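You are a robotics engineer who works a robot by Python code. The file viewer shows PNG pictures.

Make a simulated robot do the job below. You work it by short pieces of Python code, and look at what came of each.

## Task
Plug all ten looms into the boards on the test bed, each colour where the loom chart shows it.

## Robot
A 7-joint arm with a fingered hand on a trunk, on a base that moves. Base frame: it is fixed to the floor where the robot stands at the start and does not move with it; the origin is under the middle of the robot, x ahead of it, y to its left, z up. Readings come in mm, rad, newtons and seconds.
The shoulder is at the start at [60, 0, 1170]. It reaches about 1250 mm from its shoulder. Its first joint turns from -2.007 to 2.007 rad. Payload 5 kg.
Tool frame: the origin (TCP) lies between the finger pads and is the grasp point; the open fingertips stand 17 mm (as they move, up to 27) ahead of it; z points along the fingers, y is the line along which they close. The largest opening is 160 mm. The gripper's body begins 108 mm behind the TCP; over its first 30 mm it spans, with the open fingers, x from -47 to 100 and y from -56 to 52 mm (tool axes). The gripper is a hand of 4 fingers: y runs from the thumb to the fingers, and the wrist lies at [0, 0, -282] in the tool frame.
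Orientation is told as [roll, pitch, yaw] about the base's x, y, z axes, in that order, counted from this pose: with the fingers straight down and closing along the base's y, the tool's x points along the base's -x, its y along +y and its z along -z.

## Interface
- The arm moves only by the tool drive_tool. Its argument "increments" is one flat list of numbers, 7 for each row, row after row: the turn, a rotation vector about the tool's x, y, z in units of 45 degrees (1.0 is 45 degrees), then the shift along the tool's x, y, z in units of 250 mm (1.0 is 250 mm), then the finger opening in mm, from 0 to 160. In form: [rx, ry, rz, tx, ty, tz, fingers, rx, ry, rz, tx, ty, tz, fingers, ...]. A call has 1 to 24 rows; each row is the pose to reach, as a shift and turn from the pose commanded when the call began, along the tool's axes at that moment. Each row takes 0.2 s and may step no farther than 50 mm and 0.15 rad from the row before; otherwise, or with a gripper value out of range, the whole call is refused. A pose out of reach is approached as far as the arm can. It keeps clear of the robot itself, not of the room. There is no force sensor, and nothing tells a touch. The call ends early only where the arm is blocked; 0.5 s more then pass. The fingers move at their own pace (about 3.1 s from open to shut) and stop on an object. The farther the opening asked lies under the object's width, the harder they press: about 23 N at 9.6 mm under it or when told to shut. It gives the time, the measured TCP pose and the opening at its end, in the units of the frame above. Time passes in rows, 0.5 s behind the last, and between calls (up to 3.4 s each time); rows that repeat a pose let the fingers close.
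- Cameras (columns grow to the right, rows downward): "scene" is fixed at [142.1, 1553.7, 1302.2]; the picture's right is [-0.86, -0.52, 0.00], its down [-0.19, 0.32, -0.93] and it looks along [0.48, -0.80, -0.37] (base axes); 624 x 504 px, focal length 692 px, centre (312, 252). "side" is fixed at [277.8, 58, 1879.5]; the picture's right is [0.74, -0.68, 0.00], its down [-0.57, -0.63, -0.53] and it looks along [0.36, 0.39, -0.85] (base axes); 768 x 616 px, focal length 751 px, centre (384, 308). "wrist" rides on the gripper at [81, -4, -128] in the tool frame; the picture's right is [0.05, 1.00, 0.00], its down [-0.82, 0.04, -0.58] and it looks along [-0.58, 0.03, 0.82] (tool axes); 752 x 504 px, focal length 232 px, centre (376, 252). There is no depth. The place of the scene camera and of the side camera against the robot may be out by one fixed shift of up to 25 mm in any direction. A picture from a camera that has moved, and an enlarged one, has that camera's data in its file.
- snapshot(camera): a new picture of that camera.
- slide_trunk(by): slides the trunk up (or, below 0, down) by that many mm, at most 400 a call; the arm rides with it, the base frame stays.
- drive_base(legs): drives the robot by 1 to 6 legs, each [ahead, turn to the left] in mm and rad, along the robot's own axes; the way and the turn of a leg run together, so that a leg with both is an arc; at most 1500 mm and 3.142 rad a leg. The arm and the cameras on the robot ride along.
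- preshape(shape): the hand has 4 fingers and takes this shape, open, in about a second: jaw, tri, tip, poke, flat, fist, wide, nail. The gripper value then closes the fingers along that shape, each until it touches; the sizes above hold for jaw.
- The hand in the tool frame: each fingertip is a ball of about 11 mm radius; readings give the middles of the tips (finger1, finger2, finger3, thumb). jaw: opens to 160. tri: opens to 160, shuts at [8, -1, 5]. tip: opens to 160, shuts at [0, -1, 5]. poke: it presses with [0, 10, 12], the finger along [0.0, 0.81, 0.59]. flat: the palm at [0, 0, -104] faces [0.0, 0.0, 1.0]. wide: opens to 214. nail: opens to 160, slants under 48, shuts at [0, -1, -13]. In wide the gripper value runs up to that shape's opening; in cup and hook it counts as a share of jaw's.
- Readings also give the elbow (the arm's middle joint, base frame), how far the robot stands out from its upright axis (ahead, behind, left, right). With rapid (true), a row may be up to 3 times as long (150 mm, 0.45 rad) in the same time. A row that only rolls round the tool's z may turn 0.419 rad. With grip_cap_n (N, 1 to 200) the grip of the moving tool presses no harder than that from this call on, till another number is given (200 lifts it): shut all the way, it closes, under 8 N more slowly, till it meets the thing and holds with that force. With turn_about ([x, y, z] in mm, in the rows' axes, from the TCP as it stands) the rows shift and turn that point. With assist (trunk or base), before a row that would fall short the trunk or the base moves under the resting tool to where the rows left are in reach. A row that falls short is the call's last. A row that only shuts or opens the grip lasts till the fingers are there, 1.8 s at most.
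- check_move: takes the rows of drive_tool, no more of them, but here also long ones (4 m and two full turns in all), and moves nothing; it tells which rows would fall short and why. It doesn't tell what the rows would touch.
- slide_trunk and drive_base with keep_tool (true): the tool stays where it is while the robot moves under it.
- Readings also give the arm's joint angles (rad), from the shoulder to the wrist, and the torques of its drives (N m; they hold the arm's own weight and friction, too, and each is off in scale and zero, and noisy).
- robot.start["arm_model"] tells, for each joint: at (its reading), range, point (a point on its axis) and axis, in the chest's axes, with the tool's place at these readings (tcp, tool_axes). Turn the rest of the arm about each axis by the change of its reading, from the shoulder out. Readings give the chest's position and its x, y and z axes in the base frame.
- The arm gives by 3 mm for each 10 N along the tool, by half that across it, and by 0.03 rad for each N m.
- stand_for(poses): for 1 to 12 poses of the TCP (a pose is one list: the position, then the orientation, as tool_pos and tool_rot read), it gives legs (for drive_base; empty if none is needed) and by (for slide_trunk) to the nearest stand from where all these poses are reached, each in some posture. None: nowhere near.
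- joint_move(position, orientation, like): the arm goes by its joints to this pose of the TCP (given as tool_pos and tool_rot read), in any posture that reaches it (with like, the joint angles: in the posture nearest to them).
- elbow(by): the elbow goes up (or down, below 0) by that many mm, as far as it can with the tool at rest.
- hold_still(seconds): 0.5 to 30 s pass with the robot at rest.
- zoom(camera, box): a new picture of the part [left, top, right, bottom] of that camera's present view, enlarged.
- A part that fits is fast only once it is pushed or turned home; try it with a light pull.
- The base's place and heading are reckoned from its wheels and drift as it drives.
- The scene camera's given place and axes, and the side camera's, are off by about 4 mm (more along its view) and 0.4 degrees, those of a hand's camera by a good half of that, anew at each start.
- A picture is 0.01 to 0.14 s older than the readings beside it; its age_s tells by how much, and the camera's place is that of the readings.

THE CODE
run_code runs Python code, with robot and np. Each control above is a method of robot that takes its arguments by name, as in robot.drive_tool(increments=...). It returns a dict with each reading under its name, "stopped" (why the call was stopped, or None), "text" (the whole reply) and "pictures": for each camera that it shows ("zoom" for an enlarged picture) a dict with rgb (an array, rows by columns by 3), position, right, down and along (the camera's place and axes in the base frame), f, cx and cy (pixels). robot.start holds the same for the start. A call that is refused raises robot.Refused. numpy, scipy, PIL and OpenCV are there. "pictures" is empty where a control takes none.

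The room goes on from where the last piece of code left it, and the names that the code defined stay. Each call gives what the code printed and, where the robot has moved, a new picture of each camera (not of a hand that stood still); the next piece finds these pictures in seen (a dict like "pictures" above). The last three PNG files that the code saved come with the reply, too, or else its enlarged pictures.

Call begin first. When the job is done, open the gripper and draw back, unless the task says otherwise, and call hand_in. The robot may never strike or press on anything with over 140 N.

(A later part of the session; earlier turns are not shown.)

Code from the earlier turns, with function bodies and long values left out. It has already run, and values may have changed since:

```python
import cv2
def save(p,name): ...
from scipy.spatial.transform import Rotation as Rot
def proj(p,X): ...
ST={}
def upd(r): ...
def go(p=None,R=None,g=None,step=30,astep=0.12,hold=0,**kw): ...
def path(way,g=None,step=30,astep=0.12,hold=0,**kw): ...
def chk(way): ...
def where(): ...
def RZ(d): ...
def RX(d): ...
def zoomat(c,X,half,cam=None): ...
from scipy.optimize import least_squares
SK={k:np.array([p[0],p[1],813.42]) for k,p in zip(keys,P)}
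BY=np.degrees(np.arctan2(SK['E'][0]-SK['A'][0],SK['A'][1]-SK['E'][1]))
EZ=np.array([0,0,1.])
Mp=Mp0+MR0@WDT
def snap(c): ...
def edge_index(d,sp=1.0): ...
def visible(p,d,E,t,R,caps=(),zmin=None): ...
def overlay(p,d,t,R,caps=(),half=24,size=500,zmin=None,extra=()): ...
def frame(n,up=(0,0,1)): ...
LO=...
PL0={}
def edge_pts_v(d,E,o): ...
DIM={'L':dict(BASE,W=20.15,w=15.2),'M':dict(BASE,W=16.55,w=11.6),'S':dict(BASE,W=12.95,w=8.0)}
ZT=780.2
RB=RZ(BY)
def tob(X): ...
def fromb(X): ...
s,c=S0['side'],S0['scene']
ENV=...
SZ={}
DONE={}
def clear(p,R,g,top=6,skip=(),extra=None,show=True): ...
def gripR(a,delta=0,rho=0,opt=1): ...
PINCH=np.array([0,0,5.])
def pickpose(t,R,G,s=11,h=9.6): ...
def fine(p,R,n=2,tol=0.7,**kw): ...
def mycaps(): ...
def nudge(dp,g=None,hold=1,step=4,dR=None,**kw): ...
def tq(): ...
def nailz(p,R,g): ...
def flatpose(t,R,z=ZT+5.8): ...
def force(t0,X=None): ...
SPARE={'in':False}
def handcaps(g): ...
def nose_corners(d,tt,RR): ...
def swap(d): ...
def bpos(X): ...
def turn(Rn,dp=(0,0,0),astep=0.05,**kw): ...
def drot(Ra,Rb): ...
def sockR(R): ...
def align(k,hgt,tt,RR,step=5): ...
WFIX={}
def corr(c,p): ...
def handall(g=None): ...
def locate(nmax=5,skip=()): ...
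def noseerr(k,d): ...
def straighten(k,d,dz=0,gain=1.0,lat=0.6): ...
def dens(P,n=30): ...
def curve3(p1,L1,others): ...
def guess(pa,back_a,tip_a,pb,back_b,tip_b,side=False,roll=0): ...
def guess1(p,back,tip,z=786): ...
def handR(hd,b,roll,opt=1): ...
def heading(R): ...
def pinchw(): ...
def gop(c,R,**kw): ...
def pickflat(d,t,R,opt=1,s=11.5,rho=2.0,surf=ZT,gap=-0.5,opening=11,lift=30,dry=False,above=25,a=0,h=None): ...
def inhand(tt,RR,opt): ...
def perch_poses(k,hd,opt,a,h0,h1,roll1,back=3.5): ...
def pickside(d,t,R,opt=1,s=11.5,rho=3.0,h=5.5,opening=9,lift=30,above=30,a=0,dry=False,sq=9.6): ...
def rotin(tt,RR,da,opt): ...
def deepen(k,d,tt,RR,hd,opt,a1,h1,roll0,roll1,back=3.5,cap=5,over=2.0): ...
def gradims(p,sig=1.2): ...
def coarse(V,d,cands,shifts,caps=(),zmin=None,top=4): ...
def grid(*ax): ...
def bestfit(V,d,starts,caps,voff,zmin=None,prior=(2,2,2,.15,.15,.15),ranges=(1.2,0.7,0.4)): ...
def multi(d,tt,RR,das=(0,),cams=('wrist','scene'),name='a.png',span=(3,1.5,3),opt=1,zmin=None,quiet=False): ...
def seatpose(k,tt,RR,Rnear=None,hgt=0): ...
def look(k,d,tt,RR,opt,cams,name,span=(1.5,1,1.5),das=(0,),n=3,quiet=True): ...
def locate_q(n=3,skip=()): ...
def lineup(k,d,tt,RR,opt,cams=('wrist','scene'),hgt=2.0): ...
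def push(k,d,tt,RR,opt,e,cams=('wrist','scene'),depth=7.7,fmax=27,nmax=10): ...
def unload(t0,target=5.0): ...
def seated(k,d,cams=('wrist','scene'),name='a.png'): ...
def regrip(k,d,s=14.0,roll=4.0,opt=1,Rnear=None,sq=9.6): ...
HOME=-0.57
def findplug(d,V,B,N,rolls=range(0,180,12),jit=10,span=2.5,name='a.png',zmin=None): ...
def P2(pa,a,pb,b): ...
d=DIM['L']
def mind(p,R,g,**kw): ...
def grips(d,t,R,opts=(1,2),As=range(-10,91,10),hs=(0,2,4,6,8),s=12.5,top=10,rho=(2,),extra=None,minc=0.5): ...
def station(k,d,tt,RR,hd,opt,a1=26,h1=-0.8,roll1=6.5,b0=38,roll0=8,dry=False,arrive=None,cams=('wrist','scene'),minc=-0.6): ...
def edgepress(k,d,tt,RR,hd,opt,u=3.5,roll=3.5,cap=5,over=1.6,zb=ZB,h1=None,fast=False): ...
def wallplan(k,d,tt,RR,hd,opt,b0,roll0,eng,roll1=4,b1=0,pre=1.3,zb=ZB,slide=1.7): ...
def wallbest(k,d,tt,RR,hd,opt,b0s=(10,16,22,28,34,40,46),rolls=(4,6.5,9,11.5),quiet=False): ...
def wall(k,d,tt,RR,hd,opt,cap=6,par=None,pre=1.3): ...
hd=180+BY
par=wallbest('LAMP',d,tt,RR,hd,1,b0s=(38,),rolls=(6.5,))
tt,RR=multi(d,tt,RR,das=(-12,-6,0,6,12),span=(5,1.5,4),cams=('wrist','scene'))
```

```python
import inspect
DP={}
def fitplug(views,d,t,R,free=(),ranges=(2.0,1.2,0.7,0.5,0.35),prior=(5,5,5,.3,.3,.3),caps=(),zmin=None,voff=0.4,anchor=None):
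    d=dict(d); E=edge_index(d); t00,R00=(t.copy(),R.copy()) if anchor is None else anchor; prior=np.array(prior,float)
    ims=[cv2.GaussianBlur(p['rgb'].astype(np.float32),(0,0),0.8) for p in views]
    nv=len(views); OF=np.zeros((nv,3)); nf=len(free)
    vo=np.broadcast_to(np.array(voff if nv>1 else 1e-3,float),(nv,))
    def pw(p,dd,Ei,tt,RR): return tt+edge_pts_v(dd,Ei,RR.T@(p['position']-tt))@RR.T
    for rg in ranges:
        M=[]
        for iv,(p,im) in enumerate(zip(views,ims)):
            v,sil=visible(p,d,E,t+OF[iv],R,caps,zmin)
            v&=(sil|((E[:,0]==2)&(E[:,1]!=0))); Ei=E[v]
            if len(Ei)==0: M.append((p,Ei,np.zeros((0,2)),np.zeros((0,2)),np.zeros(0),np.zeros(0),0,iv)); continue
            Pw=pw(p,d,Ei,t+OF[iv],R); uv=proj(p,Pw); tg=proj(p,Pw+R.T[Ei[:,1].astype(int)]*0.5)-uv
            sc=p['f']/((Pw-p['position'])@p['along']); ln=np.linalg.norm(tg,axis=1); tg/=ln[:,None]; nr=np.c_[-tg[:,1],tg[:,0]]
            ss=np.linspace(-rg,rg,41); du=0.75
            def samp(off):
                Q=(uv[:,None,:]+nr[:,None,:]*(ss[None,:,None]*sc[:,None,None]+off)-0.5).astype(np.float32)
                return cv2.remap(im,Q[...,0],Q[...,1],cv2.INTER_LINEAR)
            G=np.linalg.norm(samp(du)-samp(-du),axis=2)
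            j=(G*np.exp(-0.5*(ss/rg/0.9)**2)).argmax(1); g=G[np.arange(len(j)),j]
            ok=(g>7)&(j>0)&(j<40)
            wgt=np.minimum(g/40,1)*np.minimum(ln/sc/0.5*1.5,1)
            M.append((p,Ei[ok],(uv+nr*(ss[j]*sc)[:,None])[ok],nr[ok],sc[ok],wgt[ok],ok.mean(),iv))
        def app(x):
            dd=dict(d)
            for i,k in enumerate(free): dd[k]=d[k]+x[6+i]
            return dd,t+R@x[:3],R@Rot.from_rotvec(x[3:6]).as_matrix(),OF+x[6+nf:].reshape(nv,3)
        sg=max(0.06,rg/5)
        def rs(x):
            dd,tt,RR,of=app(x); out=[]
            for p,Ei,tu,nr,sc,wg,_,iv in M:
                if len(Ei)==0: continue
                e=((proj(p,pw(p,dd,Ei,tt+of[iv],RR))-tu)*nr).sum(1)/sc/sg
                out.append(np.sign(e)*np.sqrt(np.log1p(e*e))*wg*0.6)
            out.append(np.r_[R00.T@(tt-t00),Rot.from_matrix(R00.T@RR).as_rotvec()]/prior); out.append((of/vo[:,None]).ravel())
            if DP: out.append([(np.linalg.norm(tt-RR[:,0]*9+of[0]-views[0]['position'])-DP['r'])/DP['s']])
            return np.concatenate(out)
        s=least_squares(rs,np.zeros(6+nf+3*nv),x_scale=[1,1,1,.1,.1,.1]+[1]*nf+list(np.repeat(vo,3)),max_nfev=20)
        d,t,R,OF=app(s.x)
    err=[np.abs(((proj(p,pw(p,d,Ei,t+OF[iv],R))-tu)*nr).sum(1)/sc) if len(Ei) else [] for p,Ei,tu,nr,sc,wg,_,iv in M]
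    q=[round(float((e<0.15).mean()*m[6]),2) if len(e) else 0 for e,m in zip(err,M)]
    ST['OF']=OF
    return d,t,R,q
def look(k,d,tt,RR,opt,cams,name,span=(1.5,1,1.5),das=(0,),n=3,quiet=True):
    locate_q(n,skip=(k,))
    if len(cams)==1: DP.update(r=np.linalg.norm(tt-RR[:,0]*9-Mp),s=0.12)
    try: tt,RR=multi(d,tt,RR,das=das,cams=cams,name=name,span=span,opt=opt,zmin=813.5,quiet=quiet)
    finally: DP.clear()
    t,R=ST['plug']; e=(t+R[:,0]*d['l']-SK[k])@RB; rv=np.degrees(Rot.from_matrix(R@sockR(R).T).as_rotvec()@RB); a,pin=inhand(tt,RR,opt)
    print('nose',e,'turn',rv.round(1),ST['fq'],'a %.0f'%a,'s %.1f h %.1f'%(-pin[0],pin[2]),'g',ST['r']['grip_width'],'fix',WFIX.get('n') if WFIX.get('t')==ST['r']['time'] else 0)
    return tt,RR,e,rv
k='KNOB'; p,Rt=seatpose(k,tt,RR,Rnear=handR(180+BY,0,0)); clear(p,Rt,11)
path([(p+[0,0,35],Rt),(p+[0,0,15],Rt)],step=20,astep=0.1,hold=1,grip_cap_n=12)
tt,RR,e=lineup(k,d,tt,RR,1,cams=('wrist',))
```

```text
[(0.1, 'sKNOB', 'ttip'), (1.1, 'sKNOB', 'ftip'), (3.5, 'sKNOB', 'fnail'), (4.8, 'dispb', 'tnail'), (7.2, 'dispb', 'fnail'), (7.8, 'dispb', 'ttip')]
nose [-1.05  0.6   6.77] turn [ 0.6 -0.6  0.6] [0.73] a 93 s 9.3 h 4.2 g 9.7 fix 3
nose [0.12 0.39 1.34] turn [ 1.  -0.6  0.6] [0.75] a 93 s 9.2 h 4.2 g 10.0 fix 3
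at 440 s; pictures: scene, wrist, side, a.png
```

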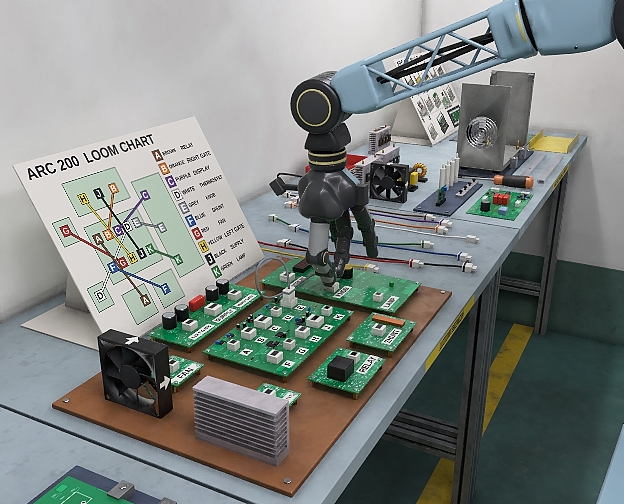

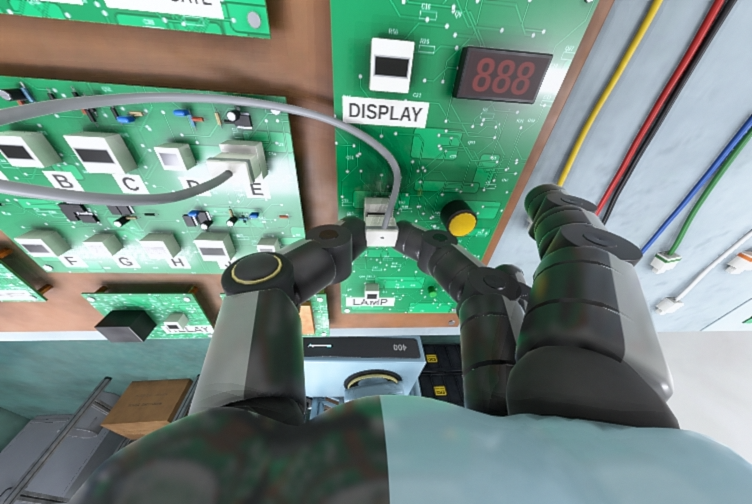

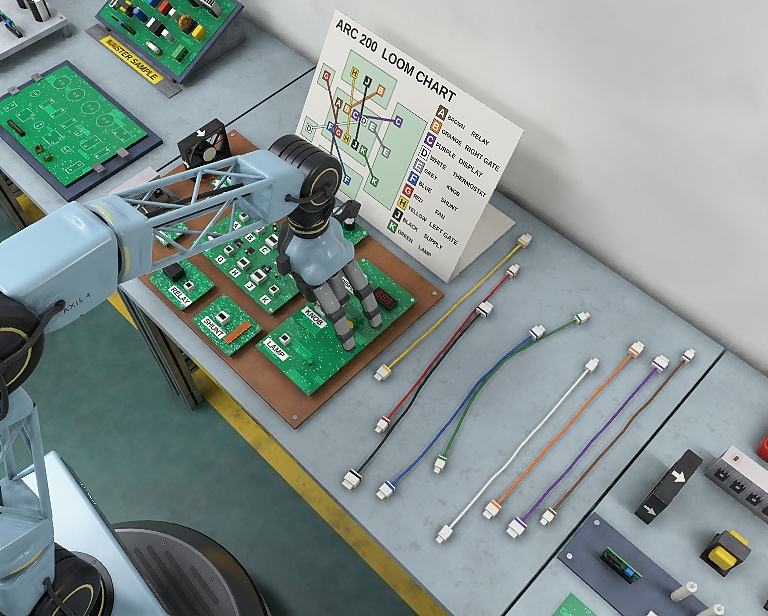

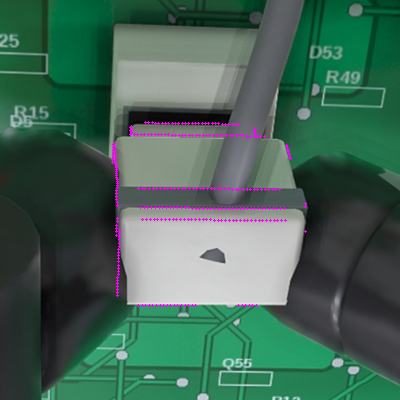

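```python
def push(k,d,tt,RR,opt,e,cams=('wrist','scene'),depth=8.35,fmax=18,nmax=10,cap=200):
    t0=tq(); cmd=0; ST['t0']=t0; e0=e[2]
    for i in range(nmax):
        t,R=ST['plug']; mid=(t-R[:,0]*(6 if e[2]<-2.5 else -8)-SK[k])@RB
        dz=3.0 if (i==0 or e[2]<-1.8) else 2.2
        nudge(RB@[-mid[0]*0.5,-mid[1]*0.5,-dz],step=2,grip_cap_n=cap); cmd+=dz
        tt,RR,e,rv=look(k,d,tt,RR,opt,cams,'b.png'); F=force(t0)@RB; print('    F',F.round(0),'cmd',round(cmd,1))
        if e[2]<-depth or F[2]>fmax or min(ST['fq'])<0.4 or np.abs(rv).max()>9 or (e[2]>-1.8 and F[2]>9): break
    return tt,RR,e
tt,RR,e=push(k,d,tt,RR,1,e,cams=('wrist',),cap=18)
```

```text
nose [ 0.22  0.34 -0.82] turn [ 1.1 -1.3  0.5] [0.71] a 94 s 9.2 h 4.1 g 10.4 fix 3
    F [-1.  0.  2.] cmd 3.0
nose [ 0.15 -0.63 -2.15] turn [-3.1 -2.   3.3] [0.68] a 94 s 9.1 h 3.9 g 9.8 fix 3
    F [-1.  0.  4.] cmd 5.2
nose [ 0.02 -0.6  -3.43] turn [-1.5 -2.9  2.7] [0.73] a 95 s 9.0 h 3.7 g 9.7 fix 3
    F [-2. -0.  6.] cmd 8.2
nose [ 0.01 -0.07 -5.14] turn [ 0.5 -2.   1.1] [0.72] a 94 s 8.8 h 3.6 g 9.8 fix 3
    F [-3. -1. 10.] cmd 11.2
nose [ 0.88  0.44 -9.07] turn [ 2.  -3.1  0.1] [0.67] a 96 s 9.0 h 3.9 g 9.8 fix 3
    F [-2. -1.  7.] cmd 14.2
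at 444 s; pictures: scene, wrist, side, b.png
```

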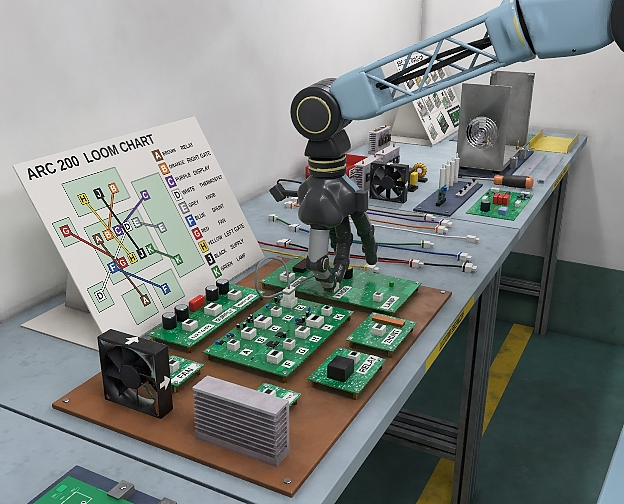

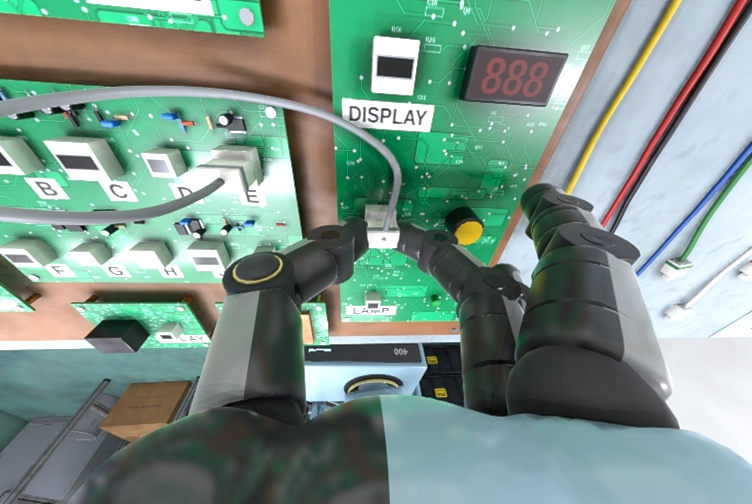

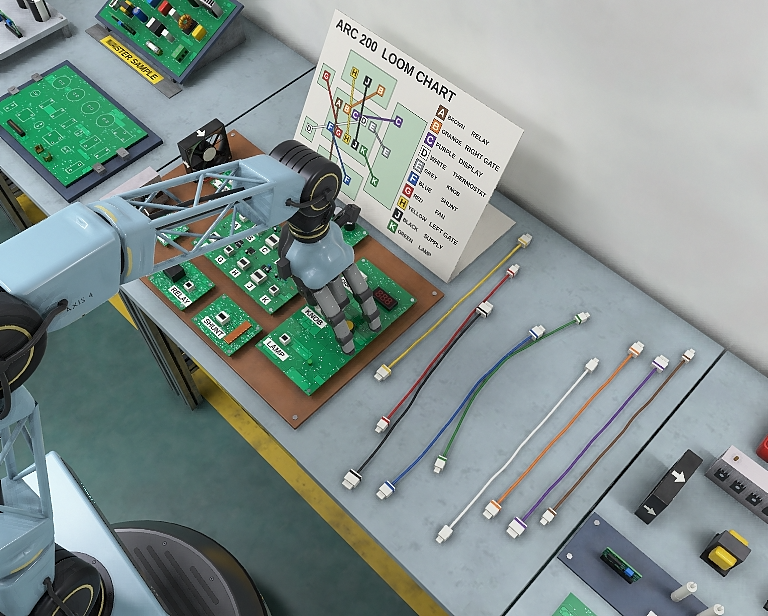

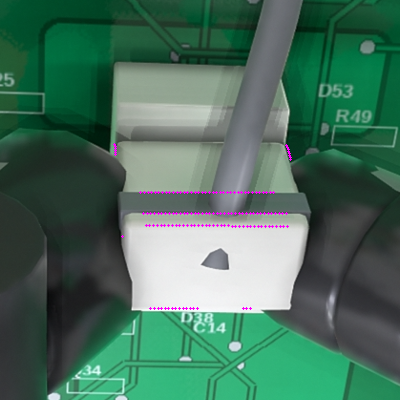

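```python
nudge([0,0,-2.5],step=2); print(force(ST['t0'])@RB); print(unload(ST['t0'],3))
nudge([0,0,0],g=32,hold=3,grip_cap_n=200); nudge([0,0,25],step=7); nudge([-15,0,70],step=15)
DONE['KNOB']='grey'
seated('KNOB',d)
go(ST['p']+[-40,-160,60],None,step=35)
save(zoomat('scene',SK['E']+[0,0,30],140),'b.png'); save(zoomat('side',SK['E']+[0,0,20],150),'c.png')
```

```text
[-1.68 -0.06 13.7 ]
[-1.33 -1.52  2.05]
KNOB shoulder [ 0.17 -0.11 -0.48] turn [-0.1 -0.6  0.1] [0.68, 0.85]
at 453 s; pictures: scene, wrist, side, a.png, b.png, c.png
```

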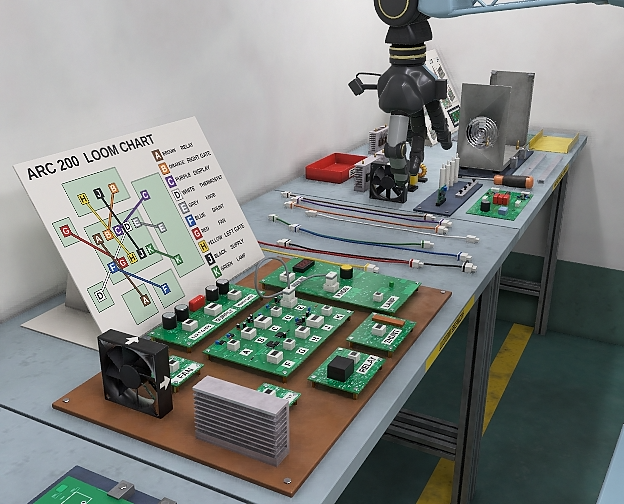

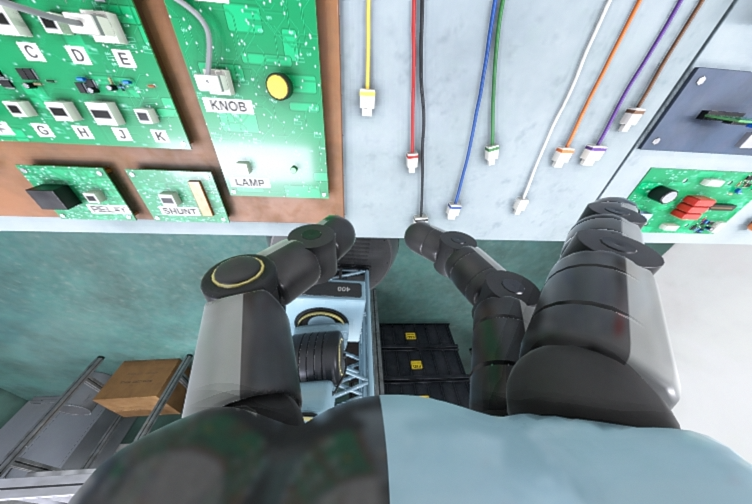

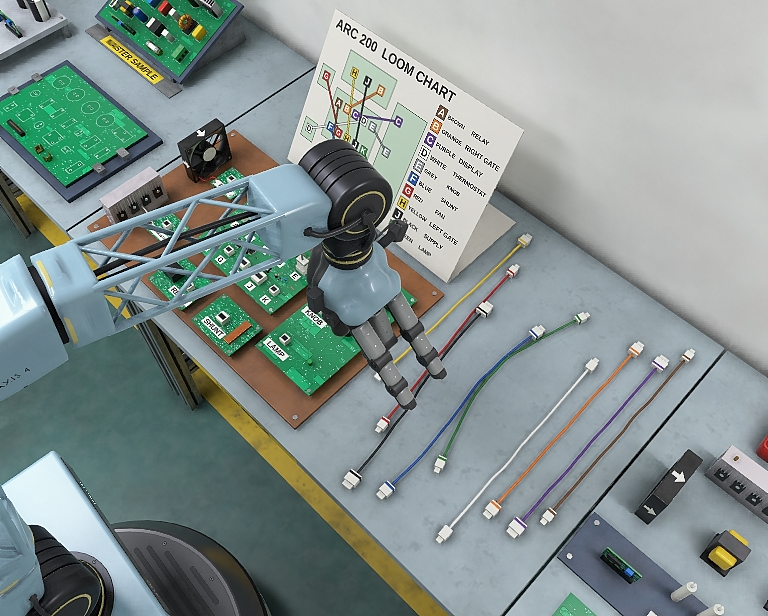

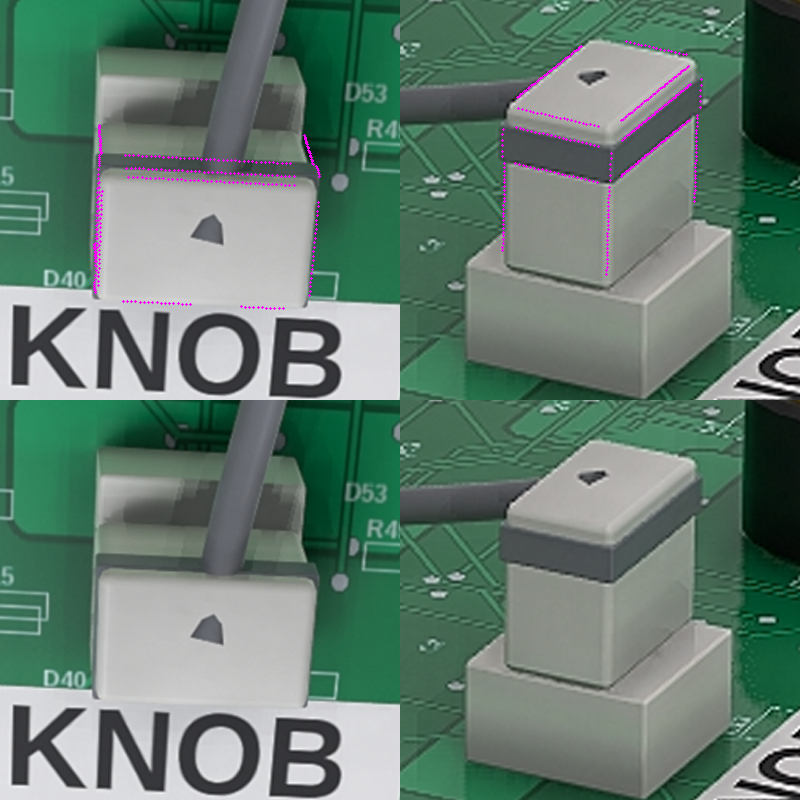

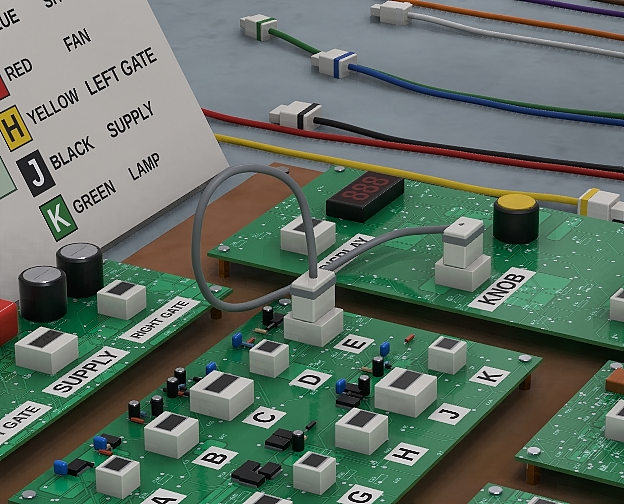

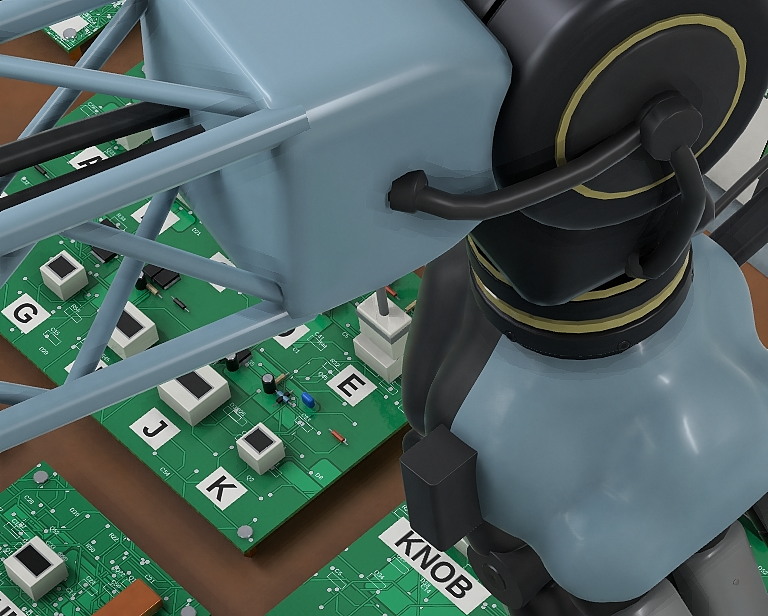

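```python
ENV.pop('caps')
for y_ in (-70,-46,46,70): ENV['cap%d'%y_]=(113,130,y_-8.5,y_+8.5,803,822.2)
ENV['redcap']=(116,127,-15,15,803,820)
def inspose(k,hd,a,s=11,h=2,hgt=HOME,roll=4):
    w=RZ(hd+BY)[:,1]; Q=np.stack([-EZ,w,np.cross(-EZ,w)],1); Rt=Q@gripR(a)@RX(-roll)
    return SK[k]+[0,0,hgt]+Q@[-s,0,h]-Rt@PINCH,Rt
def table(k,done,As=(75,90,105),hgt=HOME,hds=(0,180,270,90)):
    global DONE
    keep=DONE; DONE={x:1 for x in done if x!=k}; SPARE['in']=True; out=[]
    for hd in hds:
        g=(DIM[SZ[k]]['W'] if hd in(0,180) else 11.5)-4; best=None
        for a in As:
            m=clear(*inspose(k,hd,a,hgt=hgt),g,show=False,skip=('s'+k,))[0]; sc=min(m[0],3)-abs(a-90)*0.05
            if best is None or sc>best[0]: best=(sc,a,m)
        out.append('%d:a%d %.1f %s/%s'%(hd,best[1],*best[2]))
    DONE=keep; print('%-8s'%k,' | '.join('%-30s'%o for o in out))
for k_ in SK:
    if k_ not in DONE: table(k_,list(SK))
```

```text
A        0:a105 -3.1 pB/ttip            | 180:a90 -3.2 pB/ftip           | 270:a105 -3.2 pLGATE/sp-30     | 90:a90 -0.6 far/tnail         
B        0:a90 -5.9 pC/ttip             | 180:a90 -5.5 pC/ftip           | 270:a105 -9.8 pLGATE/sp30      | 90:a90 -0.6 far/tnail         
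C        0:a90 -5.5 pB/ftip             | 180:a90 -6.0 pB/ttip           | 270:a90 1.4 far/fnail          | 90:a90 -0.6 far/tnail         
D        0:a90 -4.5 pE/ttip             | 180:a90 -4.5 pC/ttip           | 270:a75 -5.8 pRGATE/sp-30      | 90:a90 -0.6 far/tnail         
F        0:a90 -3.0 pG/ttip             | 180:a90 -3.1 pG/ftip           | 270:a90 6.5 mainb/tnail        | 90:a75 1.7 relay/spn30        
G        0:a90 -3.2 pF/ftip             | 180:a90 -3.2 pH/ftip           | 270:a90 4.3 mid/ftip           | 90:a105 -0.9 mid/tnail        
H        0:a90 -5.9 pJ/ttip             | 180:a90 -5.5 pJ/ftip           | 270:a90 4.3 mid/ftip           | 90:a105 -3.3 pRELAY/sp-30     
J        0:a90 -5.5 pH/ftip             | 180:a90 -6.0 pH/ttip           | 270:a90 4.3 mid/ftip           | 90:a75 -3.3 pSHUNT/sp30       
K        0:a90 -4.2 pJ/ftip             | 180:a75 -4.7 pJ/ttip           | 270:a90 6.5 mainb/tnail        | 90:a105 -3.2 pSHUNT/sp-30     
RELAY    0:a90 -0.5 relay/ftip          | 180:a90 -1.7 relay/ttip        | 270:a105 -3.3 pH/sp-30         | 90:a90 6.5 relb/tnail         
SHUNT    0:a90 6.3 shb/tnail            | 180:a75 5.1 shb/tnail          | 270:a75 -3.9 pK/sp-30          | 90:a90 6.5 shb/tnail          
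LAMP     0:a90 1.1 pSHUNT/sp30          | 180:a90 6.4 dispb/tnail        | 270:a90 6.5 dispb/tnail        | 90:a90 6.5 dispb/tnail        
DISPLAY  0:a105 -3.1 pRGATE/spn-30      | 180:a90 6.2 dispb/tnail        | 270:a90 6.5 dispb/tnail        | 90:a90 6.5 dispb/tnail        
RGATE    0:a105 3.4 cap46/spn-30        | 180:a105 -3.1 pDISPLAY/spn-30  | 270:a90 -11.5 chart/spn30      | 90:a75 -4.5 cap-46/ttip       
SUPPLY   0:a90 6.2 supb/tnail           | 180:a90 6.2 supb/tnail         | 270:a90 -11.5 chart/spn30      | 90:a105 -7.7 pD/sp30          
LGATE    0:a90 6.3 pFAN/sp30            | 180:a75 3.4 cap-46/spn30       | 270:a90 -11.5 chart/spn30      | 90:a75 -4.9 cap70/ttip        
FAN      0:a75 -13.9 fan/sp-30          | 180:a90 -16.6 fan/tprox        | 270:a90 6.5 fanb/tnail         | 90:a90 6.5 fanb/tnail         
THERMO   0:a90 -15.9 hs/sp-30           | 180:a90 -2.9 pF/sp30           | 270:a90 6.5 thb/tnail          | 90:a90 6.5 thb/tnail
at 453 s; pictures: none, as the robot has not moved
```

```python
def findflat(col,X,hd,cams=('wrist','scene'),z=None,rolls=(0,90),name='a.png',span=4):
    d=DIM[LO[col][2]]; V=[zoomat(c,X,30) for c in cams]; caps=handall(); cands=[]; z=ZT if z is None else z
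    for r in rolls:
        for dh in range(-24,25,6):
            R=frame(RZ(hd+dh)[:,0])@RX(r); t=X+R[:,0]*5; t[2]=z+(d['T'] if r==0 else d['W'])/2; cands.append((t,R))
    st=coarse(V,d,cands,grid((span,.6),(span,.6),(1.2,.6)),caps,top=3)
    t,R,q,OF=bestfit(V,d,st,caps,[0.5 if c=='wrist' else 0.15 for c in cams],prior=(3,3,3,.25,.25,.25),ranges=(2,1.2,0.7,0.4))
    if name: save(np.hstack([overlay(p,d,t+of,R,size=400,half=24,caps=caps) for p,of in zip(V,OF)]),name)
    d,R=upright(d,R); print(t,'bed',tob(t),'heading %.0f slant %.0f roll %.0f'%(heading(R),np.degrees(np.arcsin(-R[2,0])),np.degrees(np.arctan2(R[2,1],R[2,2]))),'W',d['W'],q)
    return d,t,R
def upright(d,R):
    k=int(np.argmax([(R@RX(90*i))[2,2] for i in range(4)])); return (swap(d) if k%2 else d),R@RX(90*k)
def strip(ims,name,n=4):
    ims=list(ims); ims+=[np.zeros_like(ims[0])]*(-len(ims)%n)
    save(np.vstack([np.hstack(ims[i:i+n]) for i in range(0,len(ims),n)]),name)
def thumbnail(c='wrist',X=None,half=26,size=260):
    X=pinchw() if X is None else X; p=zoomat(c,X,half*1.5); u=proj(p,X); h=half*p['f']/((X-p['position'])@p['along']); s=size/(2*h)
    return cv2.warpAffine(p['rgb'],np.array([[s,0,size/2-s*u[0]],[0,s,size/2-s*u[1]]]),(size,size),flags=cv2.INTER_AREA)
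def descend(d,t,R,opt=1,s=12.5,rho=2.0,surf=ZT,gap=-0.4,opening=8,above=25,a=0,h=None,dry=False):
    SPARE['in']=False
    G=gripR(a,0,rho,opt); p,Rt=pickpose(t,R,G,s=s,h=h or 0); g=d['W']+opening
    if h is None: p[2]+=surf+gap-nailz(p,Rt,d['W']).min()
    print('h',round((R.T@(p+Rt@PINCH-t))[2],1),end=' '); clear(p,Rt,g,top=4)
    if dry: return p,Rt
    go(p+[0,0,above],Rt,g=g,step=30,hold=1,grip_cap_n=200); go(p+[0,0,15],Rt,step=8,hold=1); fine(p+[0,0,15],Rt,tol=0.8)
    w=zoomat('wrist',t,30); _,t2,R2,q=fitplug([w],d,t,R,caps=mycaps(),prior=(2,2,2,.02,.02,.02))
    e=t2-t; al=w['along']; e-=al*(e@al); print('camera offset',e,q)
    if q[0]<0.5 or np.linalg.norm(e)>3.5: e*=0
    nudge(p+e-w['tp'],step=4,hold=1); return p,Rt
col='orange'; X=PL0[col][0]
go(X+[-10,0,90],handR(184,0,2),step=40,hold=1); where()
d,t,R=findflat(col,X,184); t,R=flatpose(t,R)
p,Rt=descend(d,t,R,opening=7)
ims=[thumbnail()]
for g in (1.5,-1.8,-5.1,-8.4,-11.7,-15):
    r=nudge([0,0,0],g=d['W']+g,hold=3); print(g,r['grip_width'],ST['p']-p); ims.append(thumbnail())
strip(ims,'b.png')
```

```text
t 455.3 p [620.3 213.4 879. ] rpy deg [   2.29   -0.17 -175.9 ] g 32.5 q [ 0.18  0.32 -0.47  1.57  0.12  1.26  0.83] elbow [263.1, 502.9, 1247.8] chest [15.2, 562.1, 786.2]
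[622.32 214.33 786.25] bed [ -98.85 -585.51  786.25] heading -176 slant 0 roll -0 W 16.55 [0.94, 0.98]
h 8.0 [(-0.3, 'table', 'tnail'), (1.2, 'table', 'fnail'), (2.3, 'table', 'ttip'), (3.4, 'table', 'ftip')]
camera offset [ 0.57 -0.09 -0.39] [0.94]
1.5 17.3 [1.72 0.13 0.9 ]
-1.8 15.6 [1.72 0.43 1.  ]
-5.1 15.4 [1.42 0.13 0.6 ]
-8.4 14.4 [1.52 0.13 0.7 ]
-11.7 13.9 [1.52 0.23 0.8 ]
-15 13.9 [1.52 0.23 0.8 ]
at 467 s; pictures: scene, wrist, side, a.png, b.png
```

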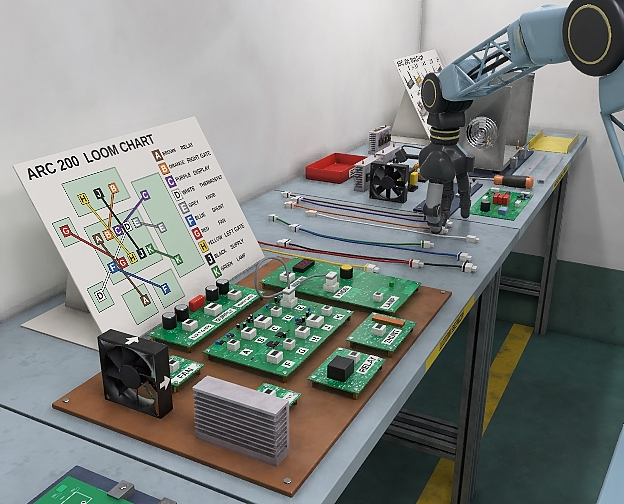

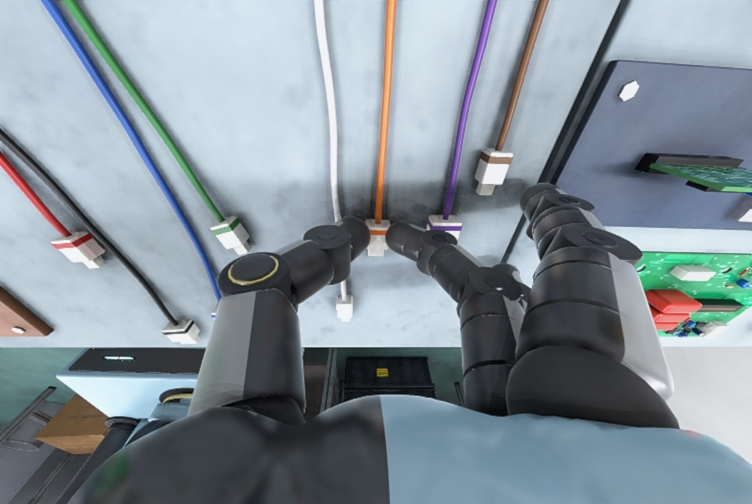

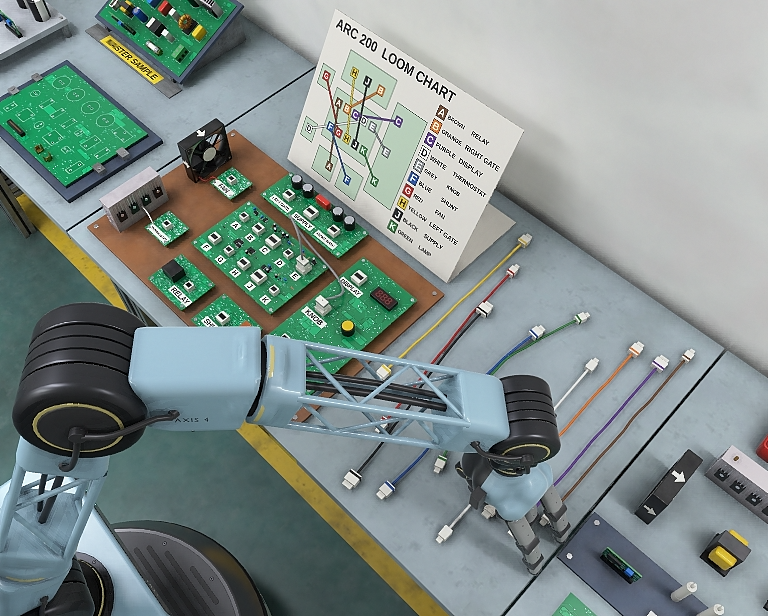

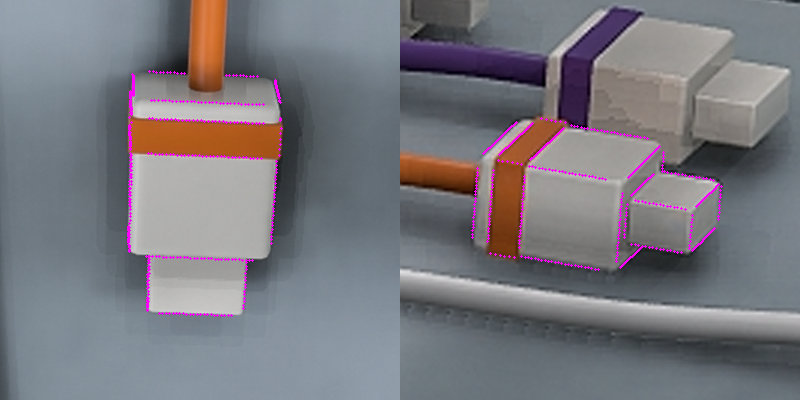

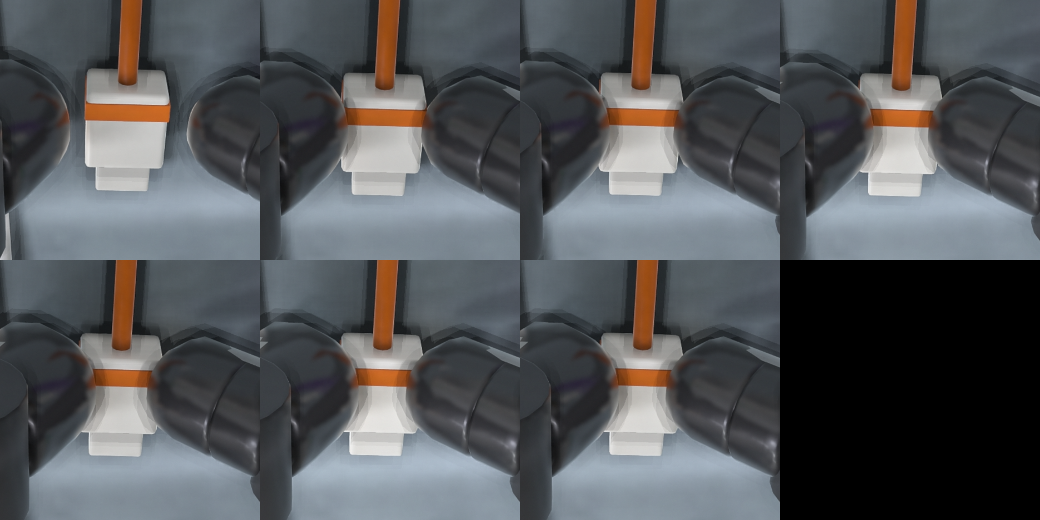

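```python
import inspect
save(snap('scene'),'c.png'); save(snap('side'),'d.png'); save(snap('wrist'),'e.png')
```

```text
at 467 s; pictures: c.png, d.png, e.png
```

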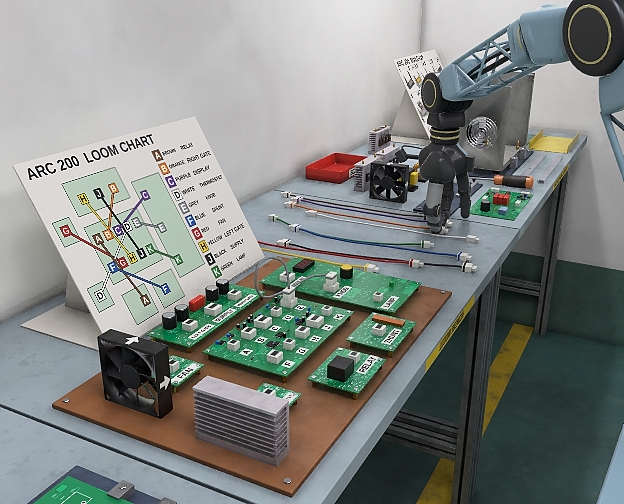

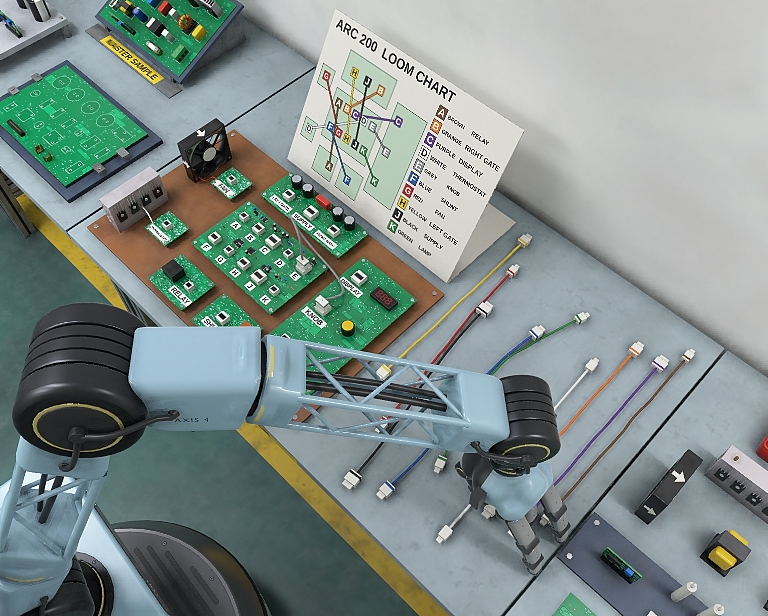

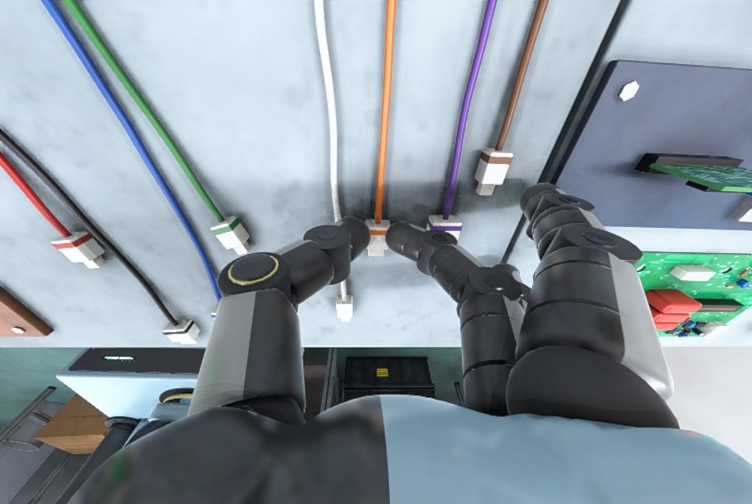

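```python
tt,RR=Rt.T@(t-p),Rt.T@R
print(SK['LAMP'],SK['RGATE'],SK['DISPLAY'],SK['B'])
nudge([0,0,0],g=0,hold=1,grip_cap_n=7); print(ST['r']['grip_width'])
SPARE['in']=True
nudge([0,0,25],step=5,hold=0); print(ST['r']['grip_width'])
DP.update(r=np.linalg.norm(tt-RR[:,0]*9-Mp),s=0.3)
try: tt2,RR2=multi(d,tt,RR,das=(-20,-10,0,10),cams=('wrist',),name='a.png',span=(2,1,2))
finally: DP.clear()
save(thumbnail('scene',half=30,size=400),'b.png')
```

```text
[575.21 632.77 813.42] [777.84 751.02 813.42] [744.73 643.73 813.42] [680.69 844.88 813.42]
13.8
13.7
bed [ -96.71 -584.14  809.43] n [-1.    0.    0.01] [0.95] a=-0.2 pinch [-11.74   1.26   8.51] y [-0.    1.    0.05] g 13.7
at 470 s; pictures: scene, wrist, side, a.png, b.png
```

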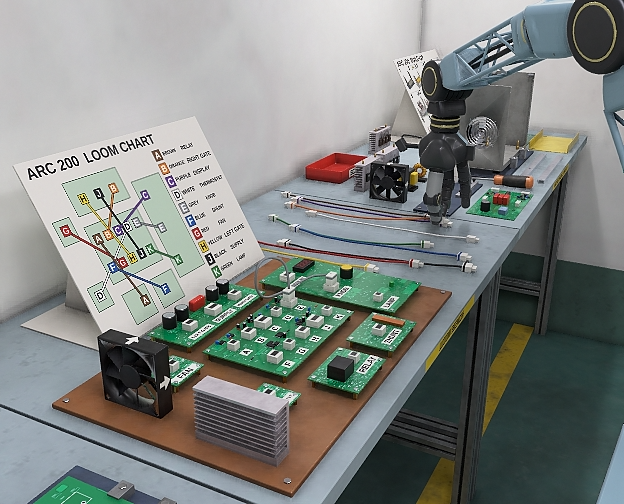

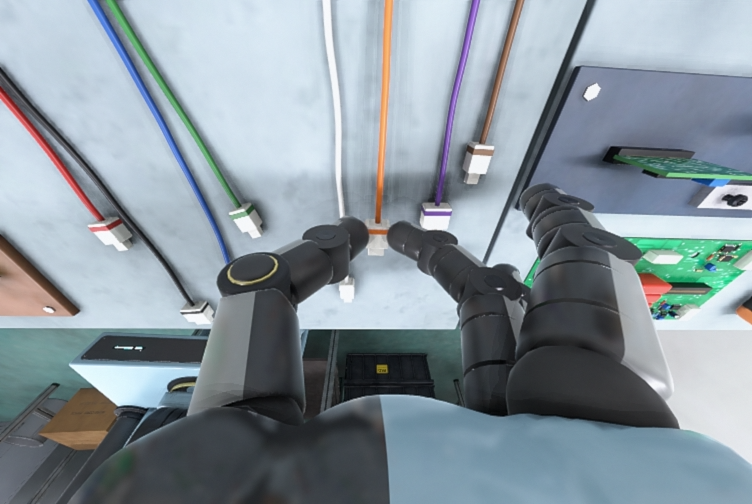

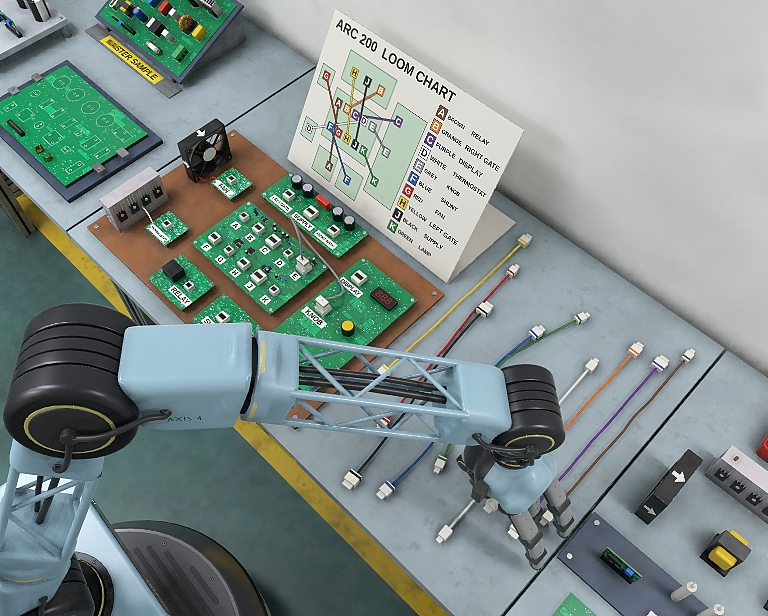

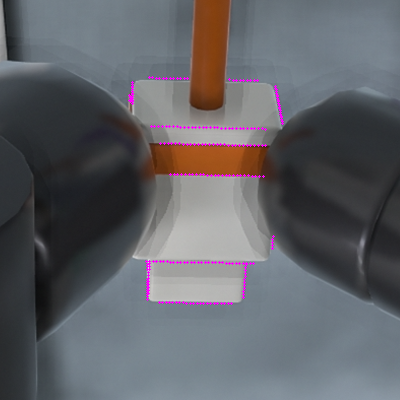

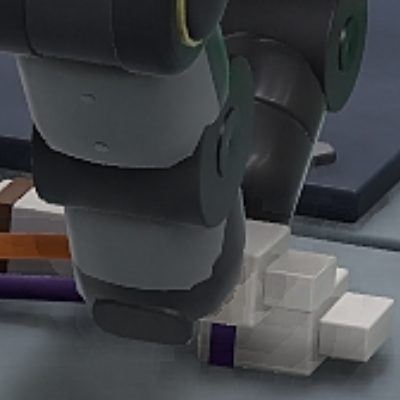

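```python
tt,RR=tt2,RR2
R0=ST['R'].copy(); Ra=handR(180+BY,0,3.5,1)
way=[(np.array([700,230,960.]),R0),(np.array([800,250,1120.]),R0),(np.array([760,400,1190.]),Ra),(np.array([700,570,1190.]),Ra),(np.array([660,590,1050.]),Ra),(np.array([590,625,880.]),Ra)]
s=chk(way); print(s[:100]); assert s.startswith('every')
ims=[]
path(way[:4],step=38); ims.append(cv2.resize(snap('scene')['rgb'],(624,504))); print(ST['r']['grip_width'])
path(way[4:],step=30); print(ST['r']['grip_width'])
assert ST['r']['grip_width']>11
tt,RR=edgepress('LAMP',d,tt,RR,180+BY,1)
DP.update(r=np.linalg.norm(tt-RR[:,0]*9-Mp),s=0.6)
try: tt2,RR2=multi(d,tt,RR,das=(-20,-10,0,10,20),cams=('wrist','scene'),name='a.png',span=(3,1,3))
finally: DP.clear()
save(ims[0],'b.png')
```

```text
would fall short: row 2, 3, 4 (row 2: joint 6 at its end (1 is at the shoulder); short by 45.0 mm an
Traceback (most recent call last):
  File "code91", line 4, in <module>
    s=chk(way); print(s[:100]); assert s.startswith('every')
                                       ~~~~~~~~~~~~^^^^^^^^^
AssertionError
at 470 s; pictures: scene, wrist, side
```

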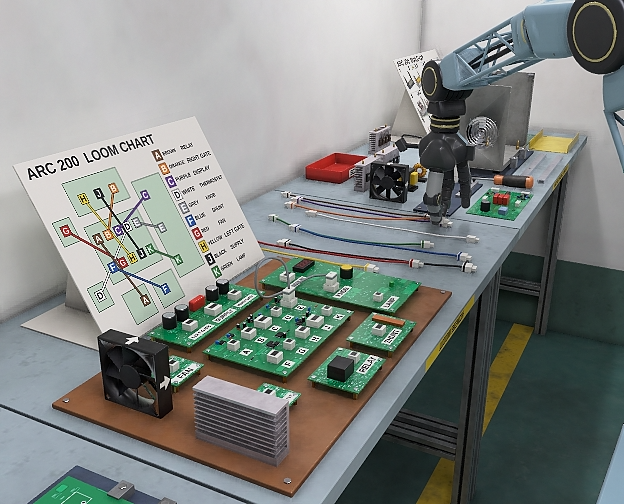

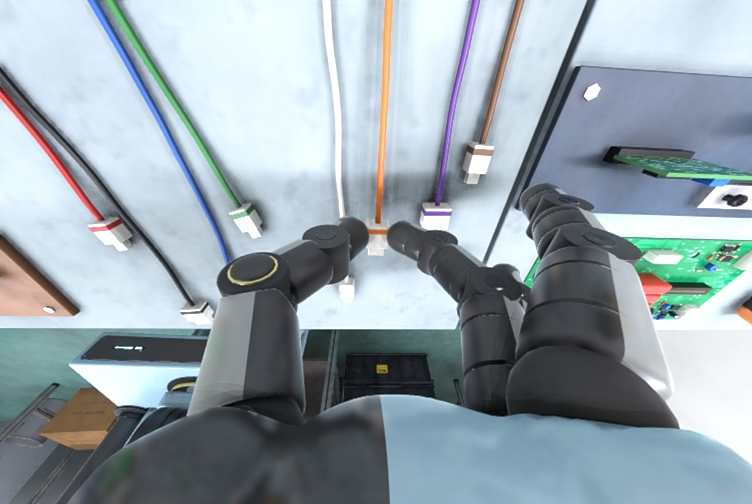

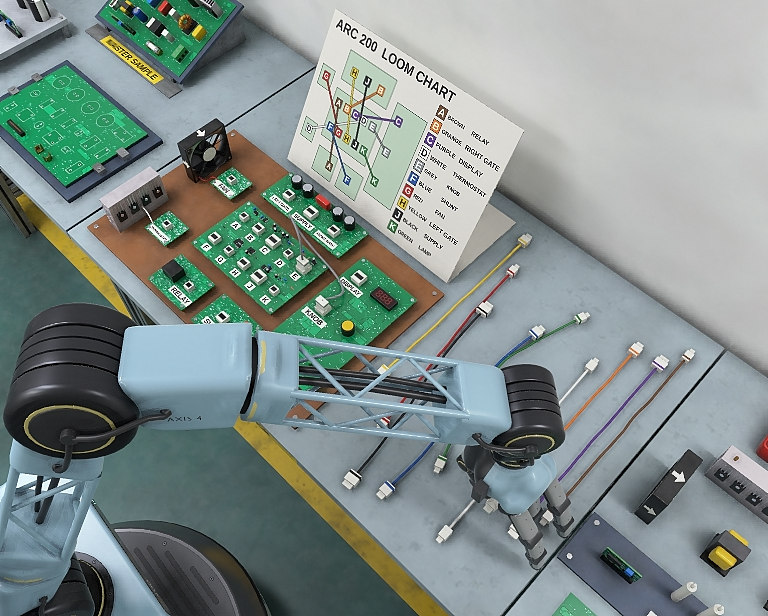

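```python
for X in ([700,230,960],[760,250,1060],[760,250,1130],[700,400,1150],[660,570,1150],[660,570,1050]):
    for b in (0,10,20,30,40):
        s=chk([(np.array(X,float),handR(184,-b,3,1))])
        if s.startswith('every'): break
    print(X,b,s[:30], handR(184,-b,3,1)[:,2])
```

```text
[700, 230, 960] 0 every row is in reach
fingerti [ 0.   -0.05 -1.  ]
[760, 250, 1060] 0 every row is in reach
fingerti [ 0.   -0.05 -1.  ]
[760, 250, 1130] 40 would fall short: row 1 (row 1 [-0.64 -0.08 -0.76]
[700, 400, 1150] 0 every row is in reach
fingerti [ 0.   -0.05 -1.  ]
[660, 570, 1150] 0 every row is in reach
fingerti [ 0.   -0.05 -1.  ]
[660, 570, 1050] 0 every row is in reach
fingerti [ 0.   -0.05 -1.  ]
at 470 s; pictures: scene, wrist, side
```

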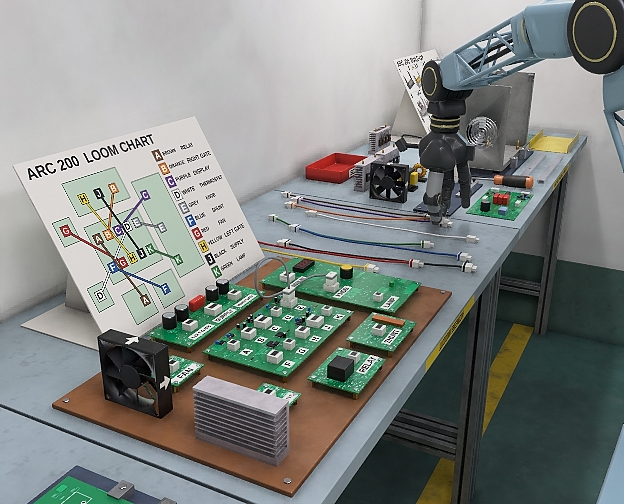

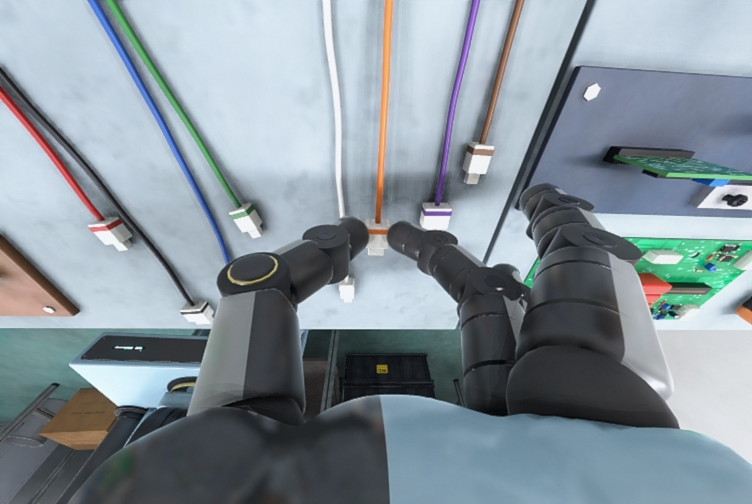

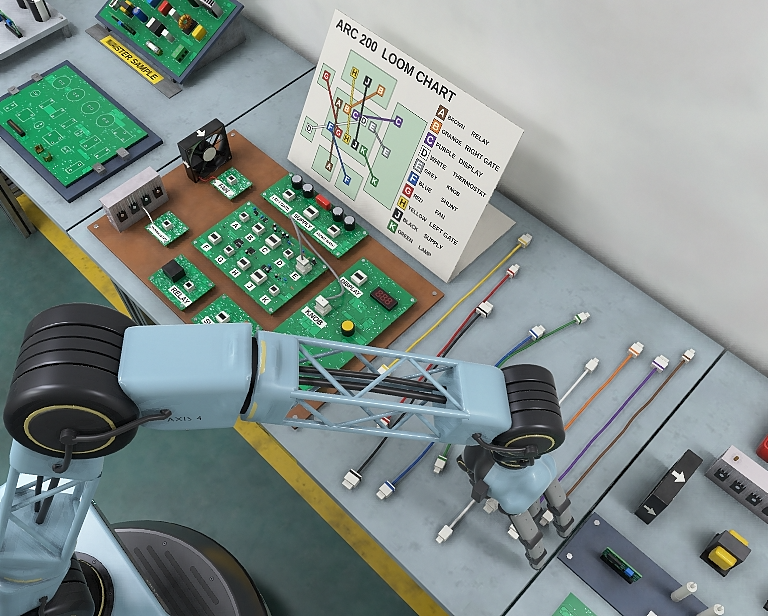

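```python
way=[(np.array([690,225,940.]),R0),(np.array([720,240,1060.]),R0),(np.array([690,330,1140.]),Ra),(np.array([680,570,1160.]),Ra),(np.array([655,590,1050.]),Ra),(np.array([590,625,880.]),Ra)]
s=chk(way); print(s[:100]); assert s.startswith('every')
ims=[]
path(way[:4],step=38); ims.append(snap('scene')['rgb']); print(ST['r']['grip_width'])
path(way[4:],step=30); print(ST['r']['grip_width']); save(ims[0],'b.png')
assert ST['r']['grip_width']>11
tt,RR=edgepress('LAMP',d,tt,RR,180+BY,1)
DP.update(r=np.linalg.norm(tt-RR[:,0]*9-Mp),s=0.6)
try: tt2,RR2=multi(d,tt,RR,das=(-20,-10,0,10,20),cams=('wrist','scene'),name='a.png',span=(3,1,3))
finally: DP.clear()
```

```text
every row is in reach
fingertips at the last pose, as now bent (base frame): [[625.0, 532.0, 882.0],
13.1
0.1
Traceback (most recent call last):
  File "code93", line 6, in <module>
    assert ST['r']['grip_width']>11
           ^^^^^^^^^^^^^^^^^^^^^^^^
AssertionError
at 483 s; pictures: scene, wrist, side, b.png
```

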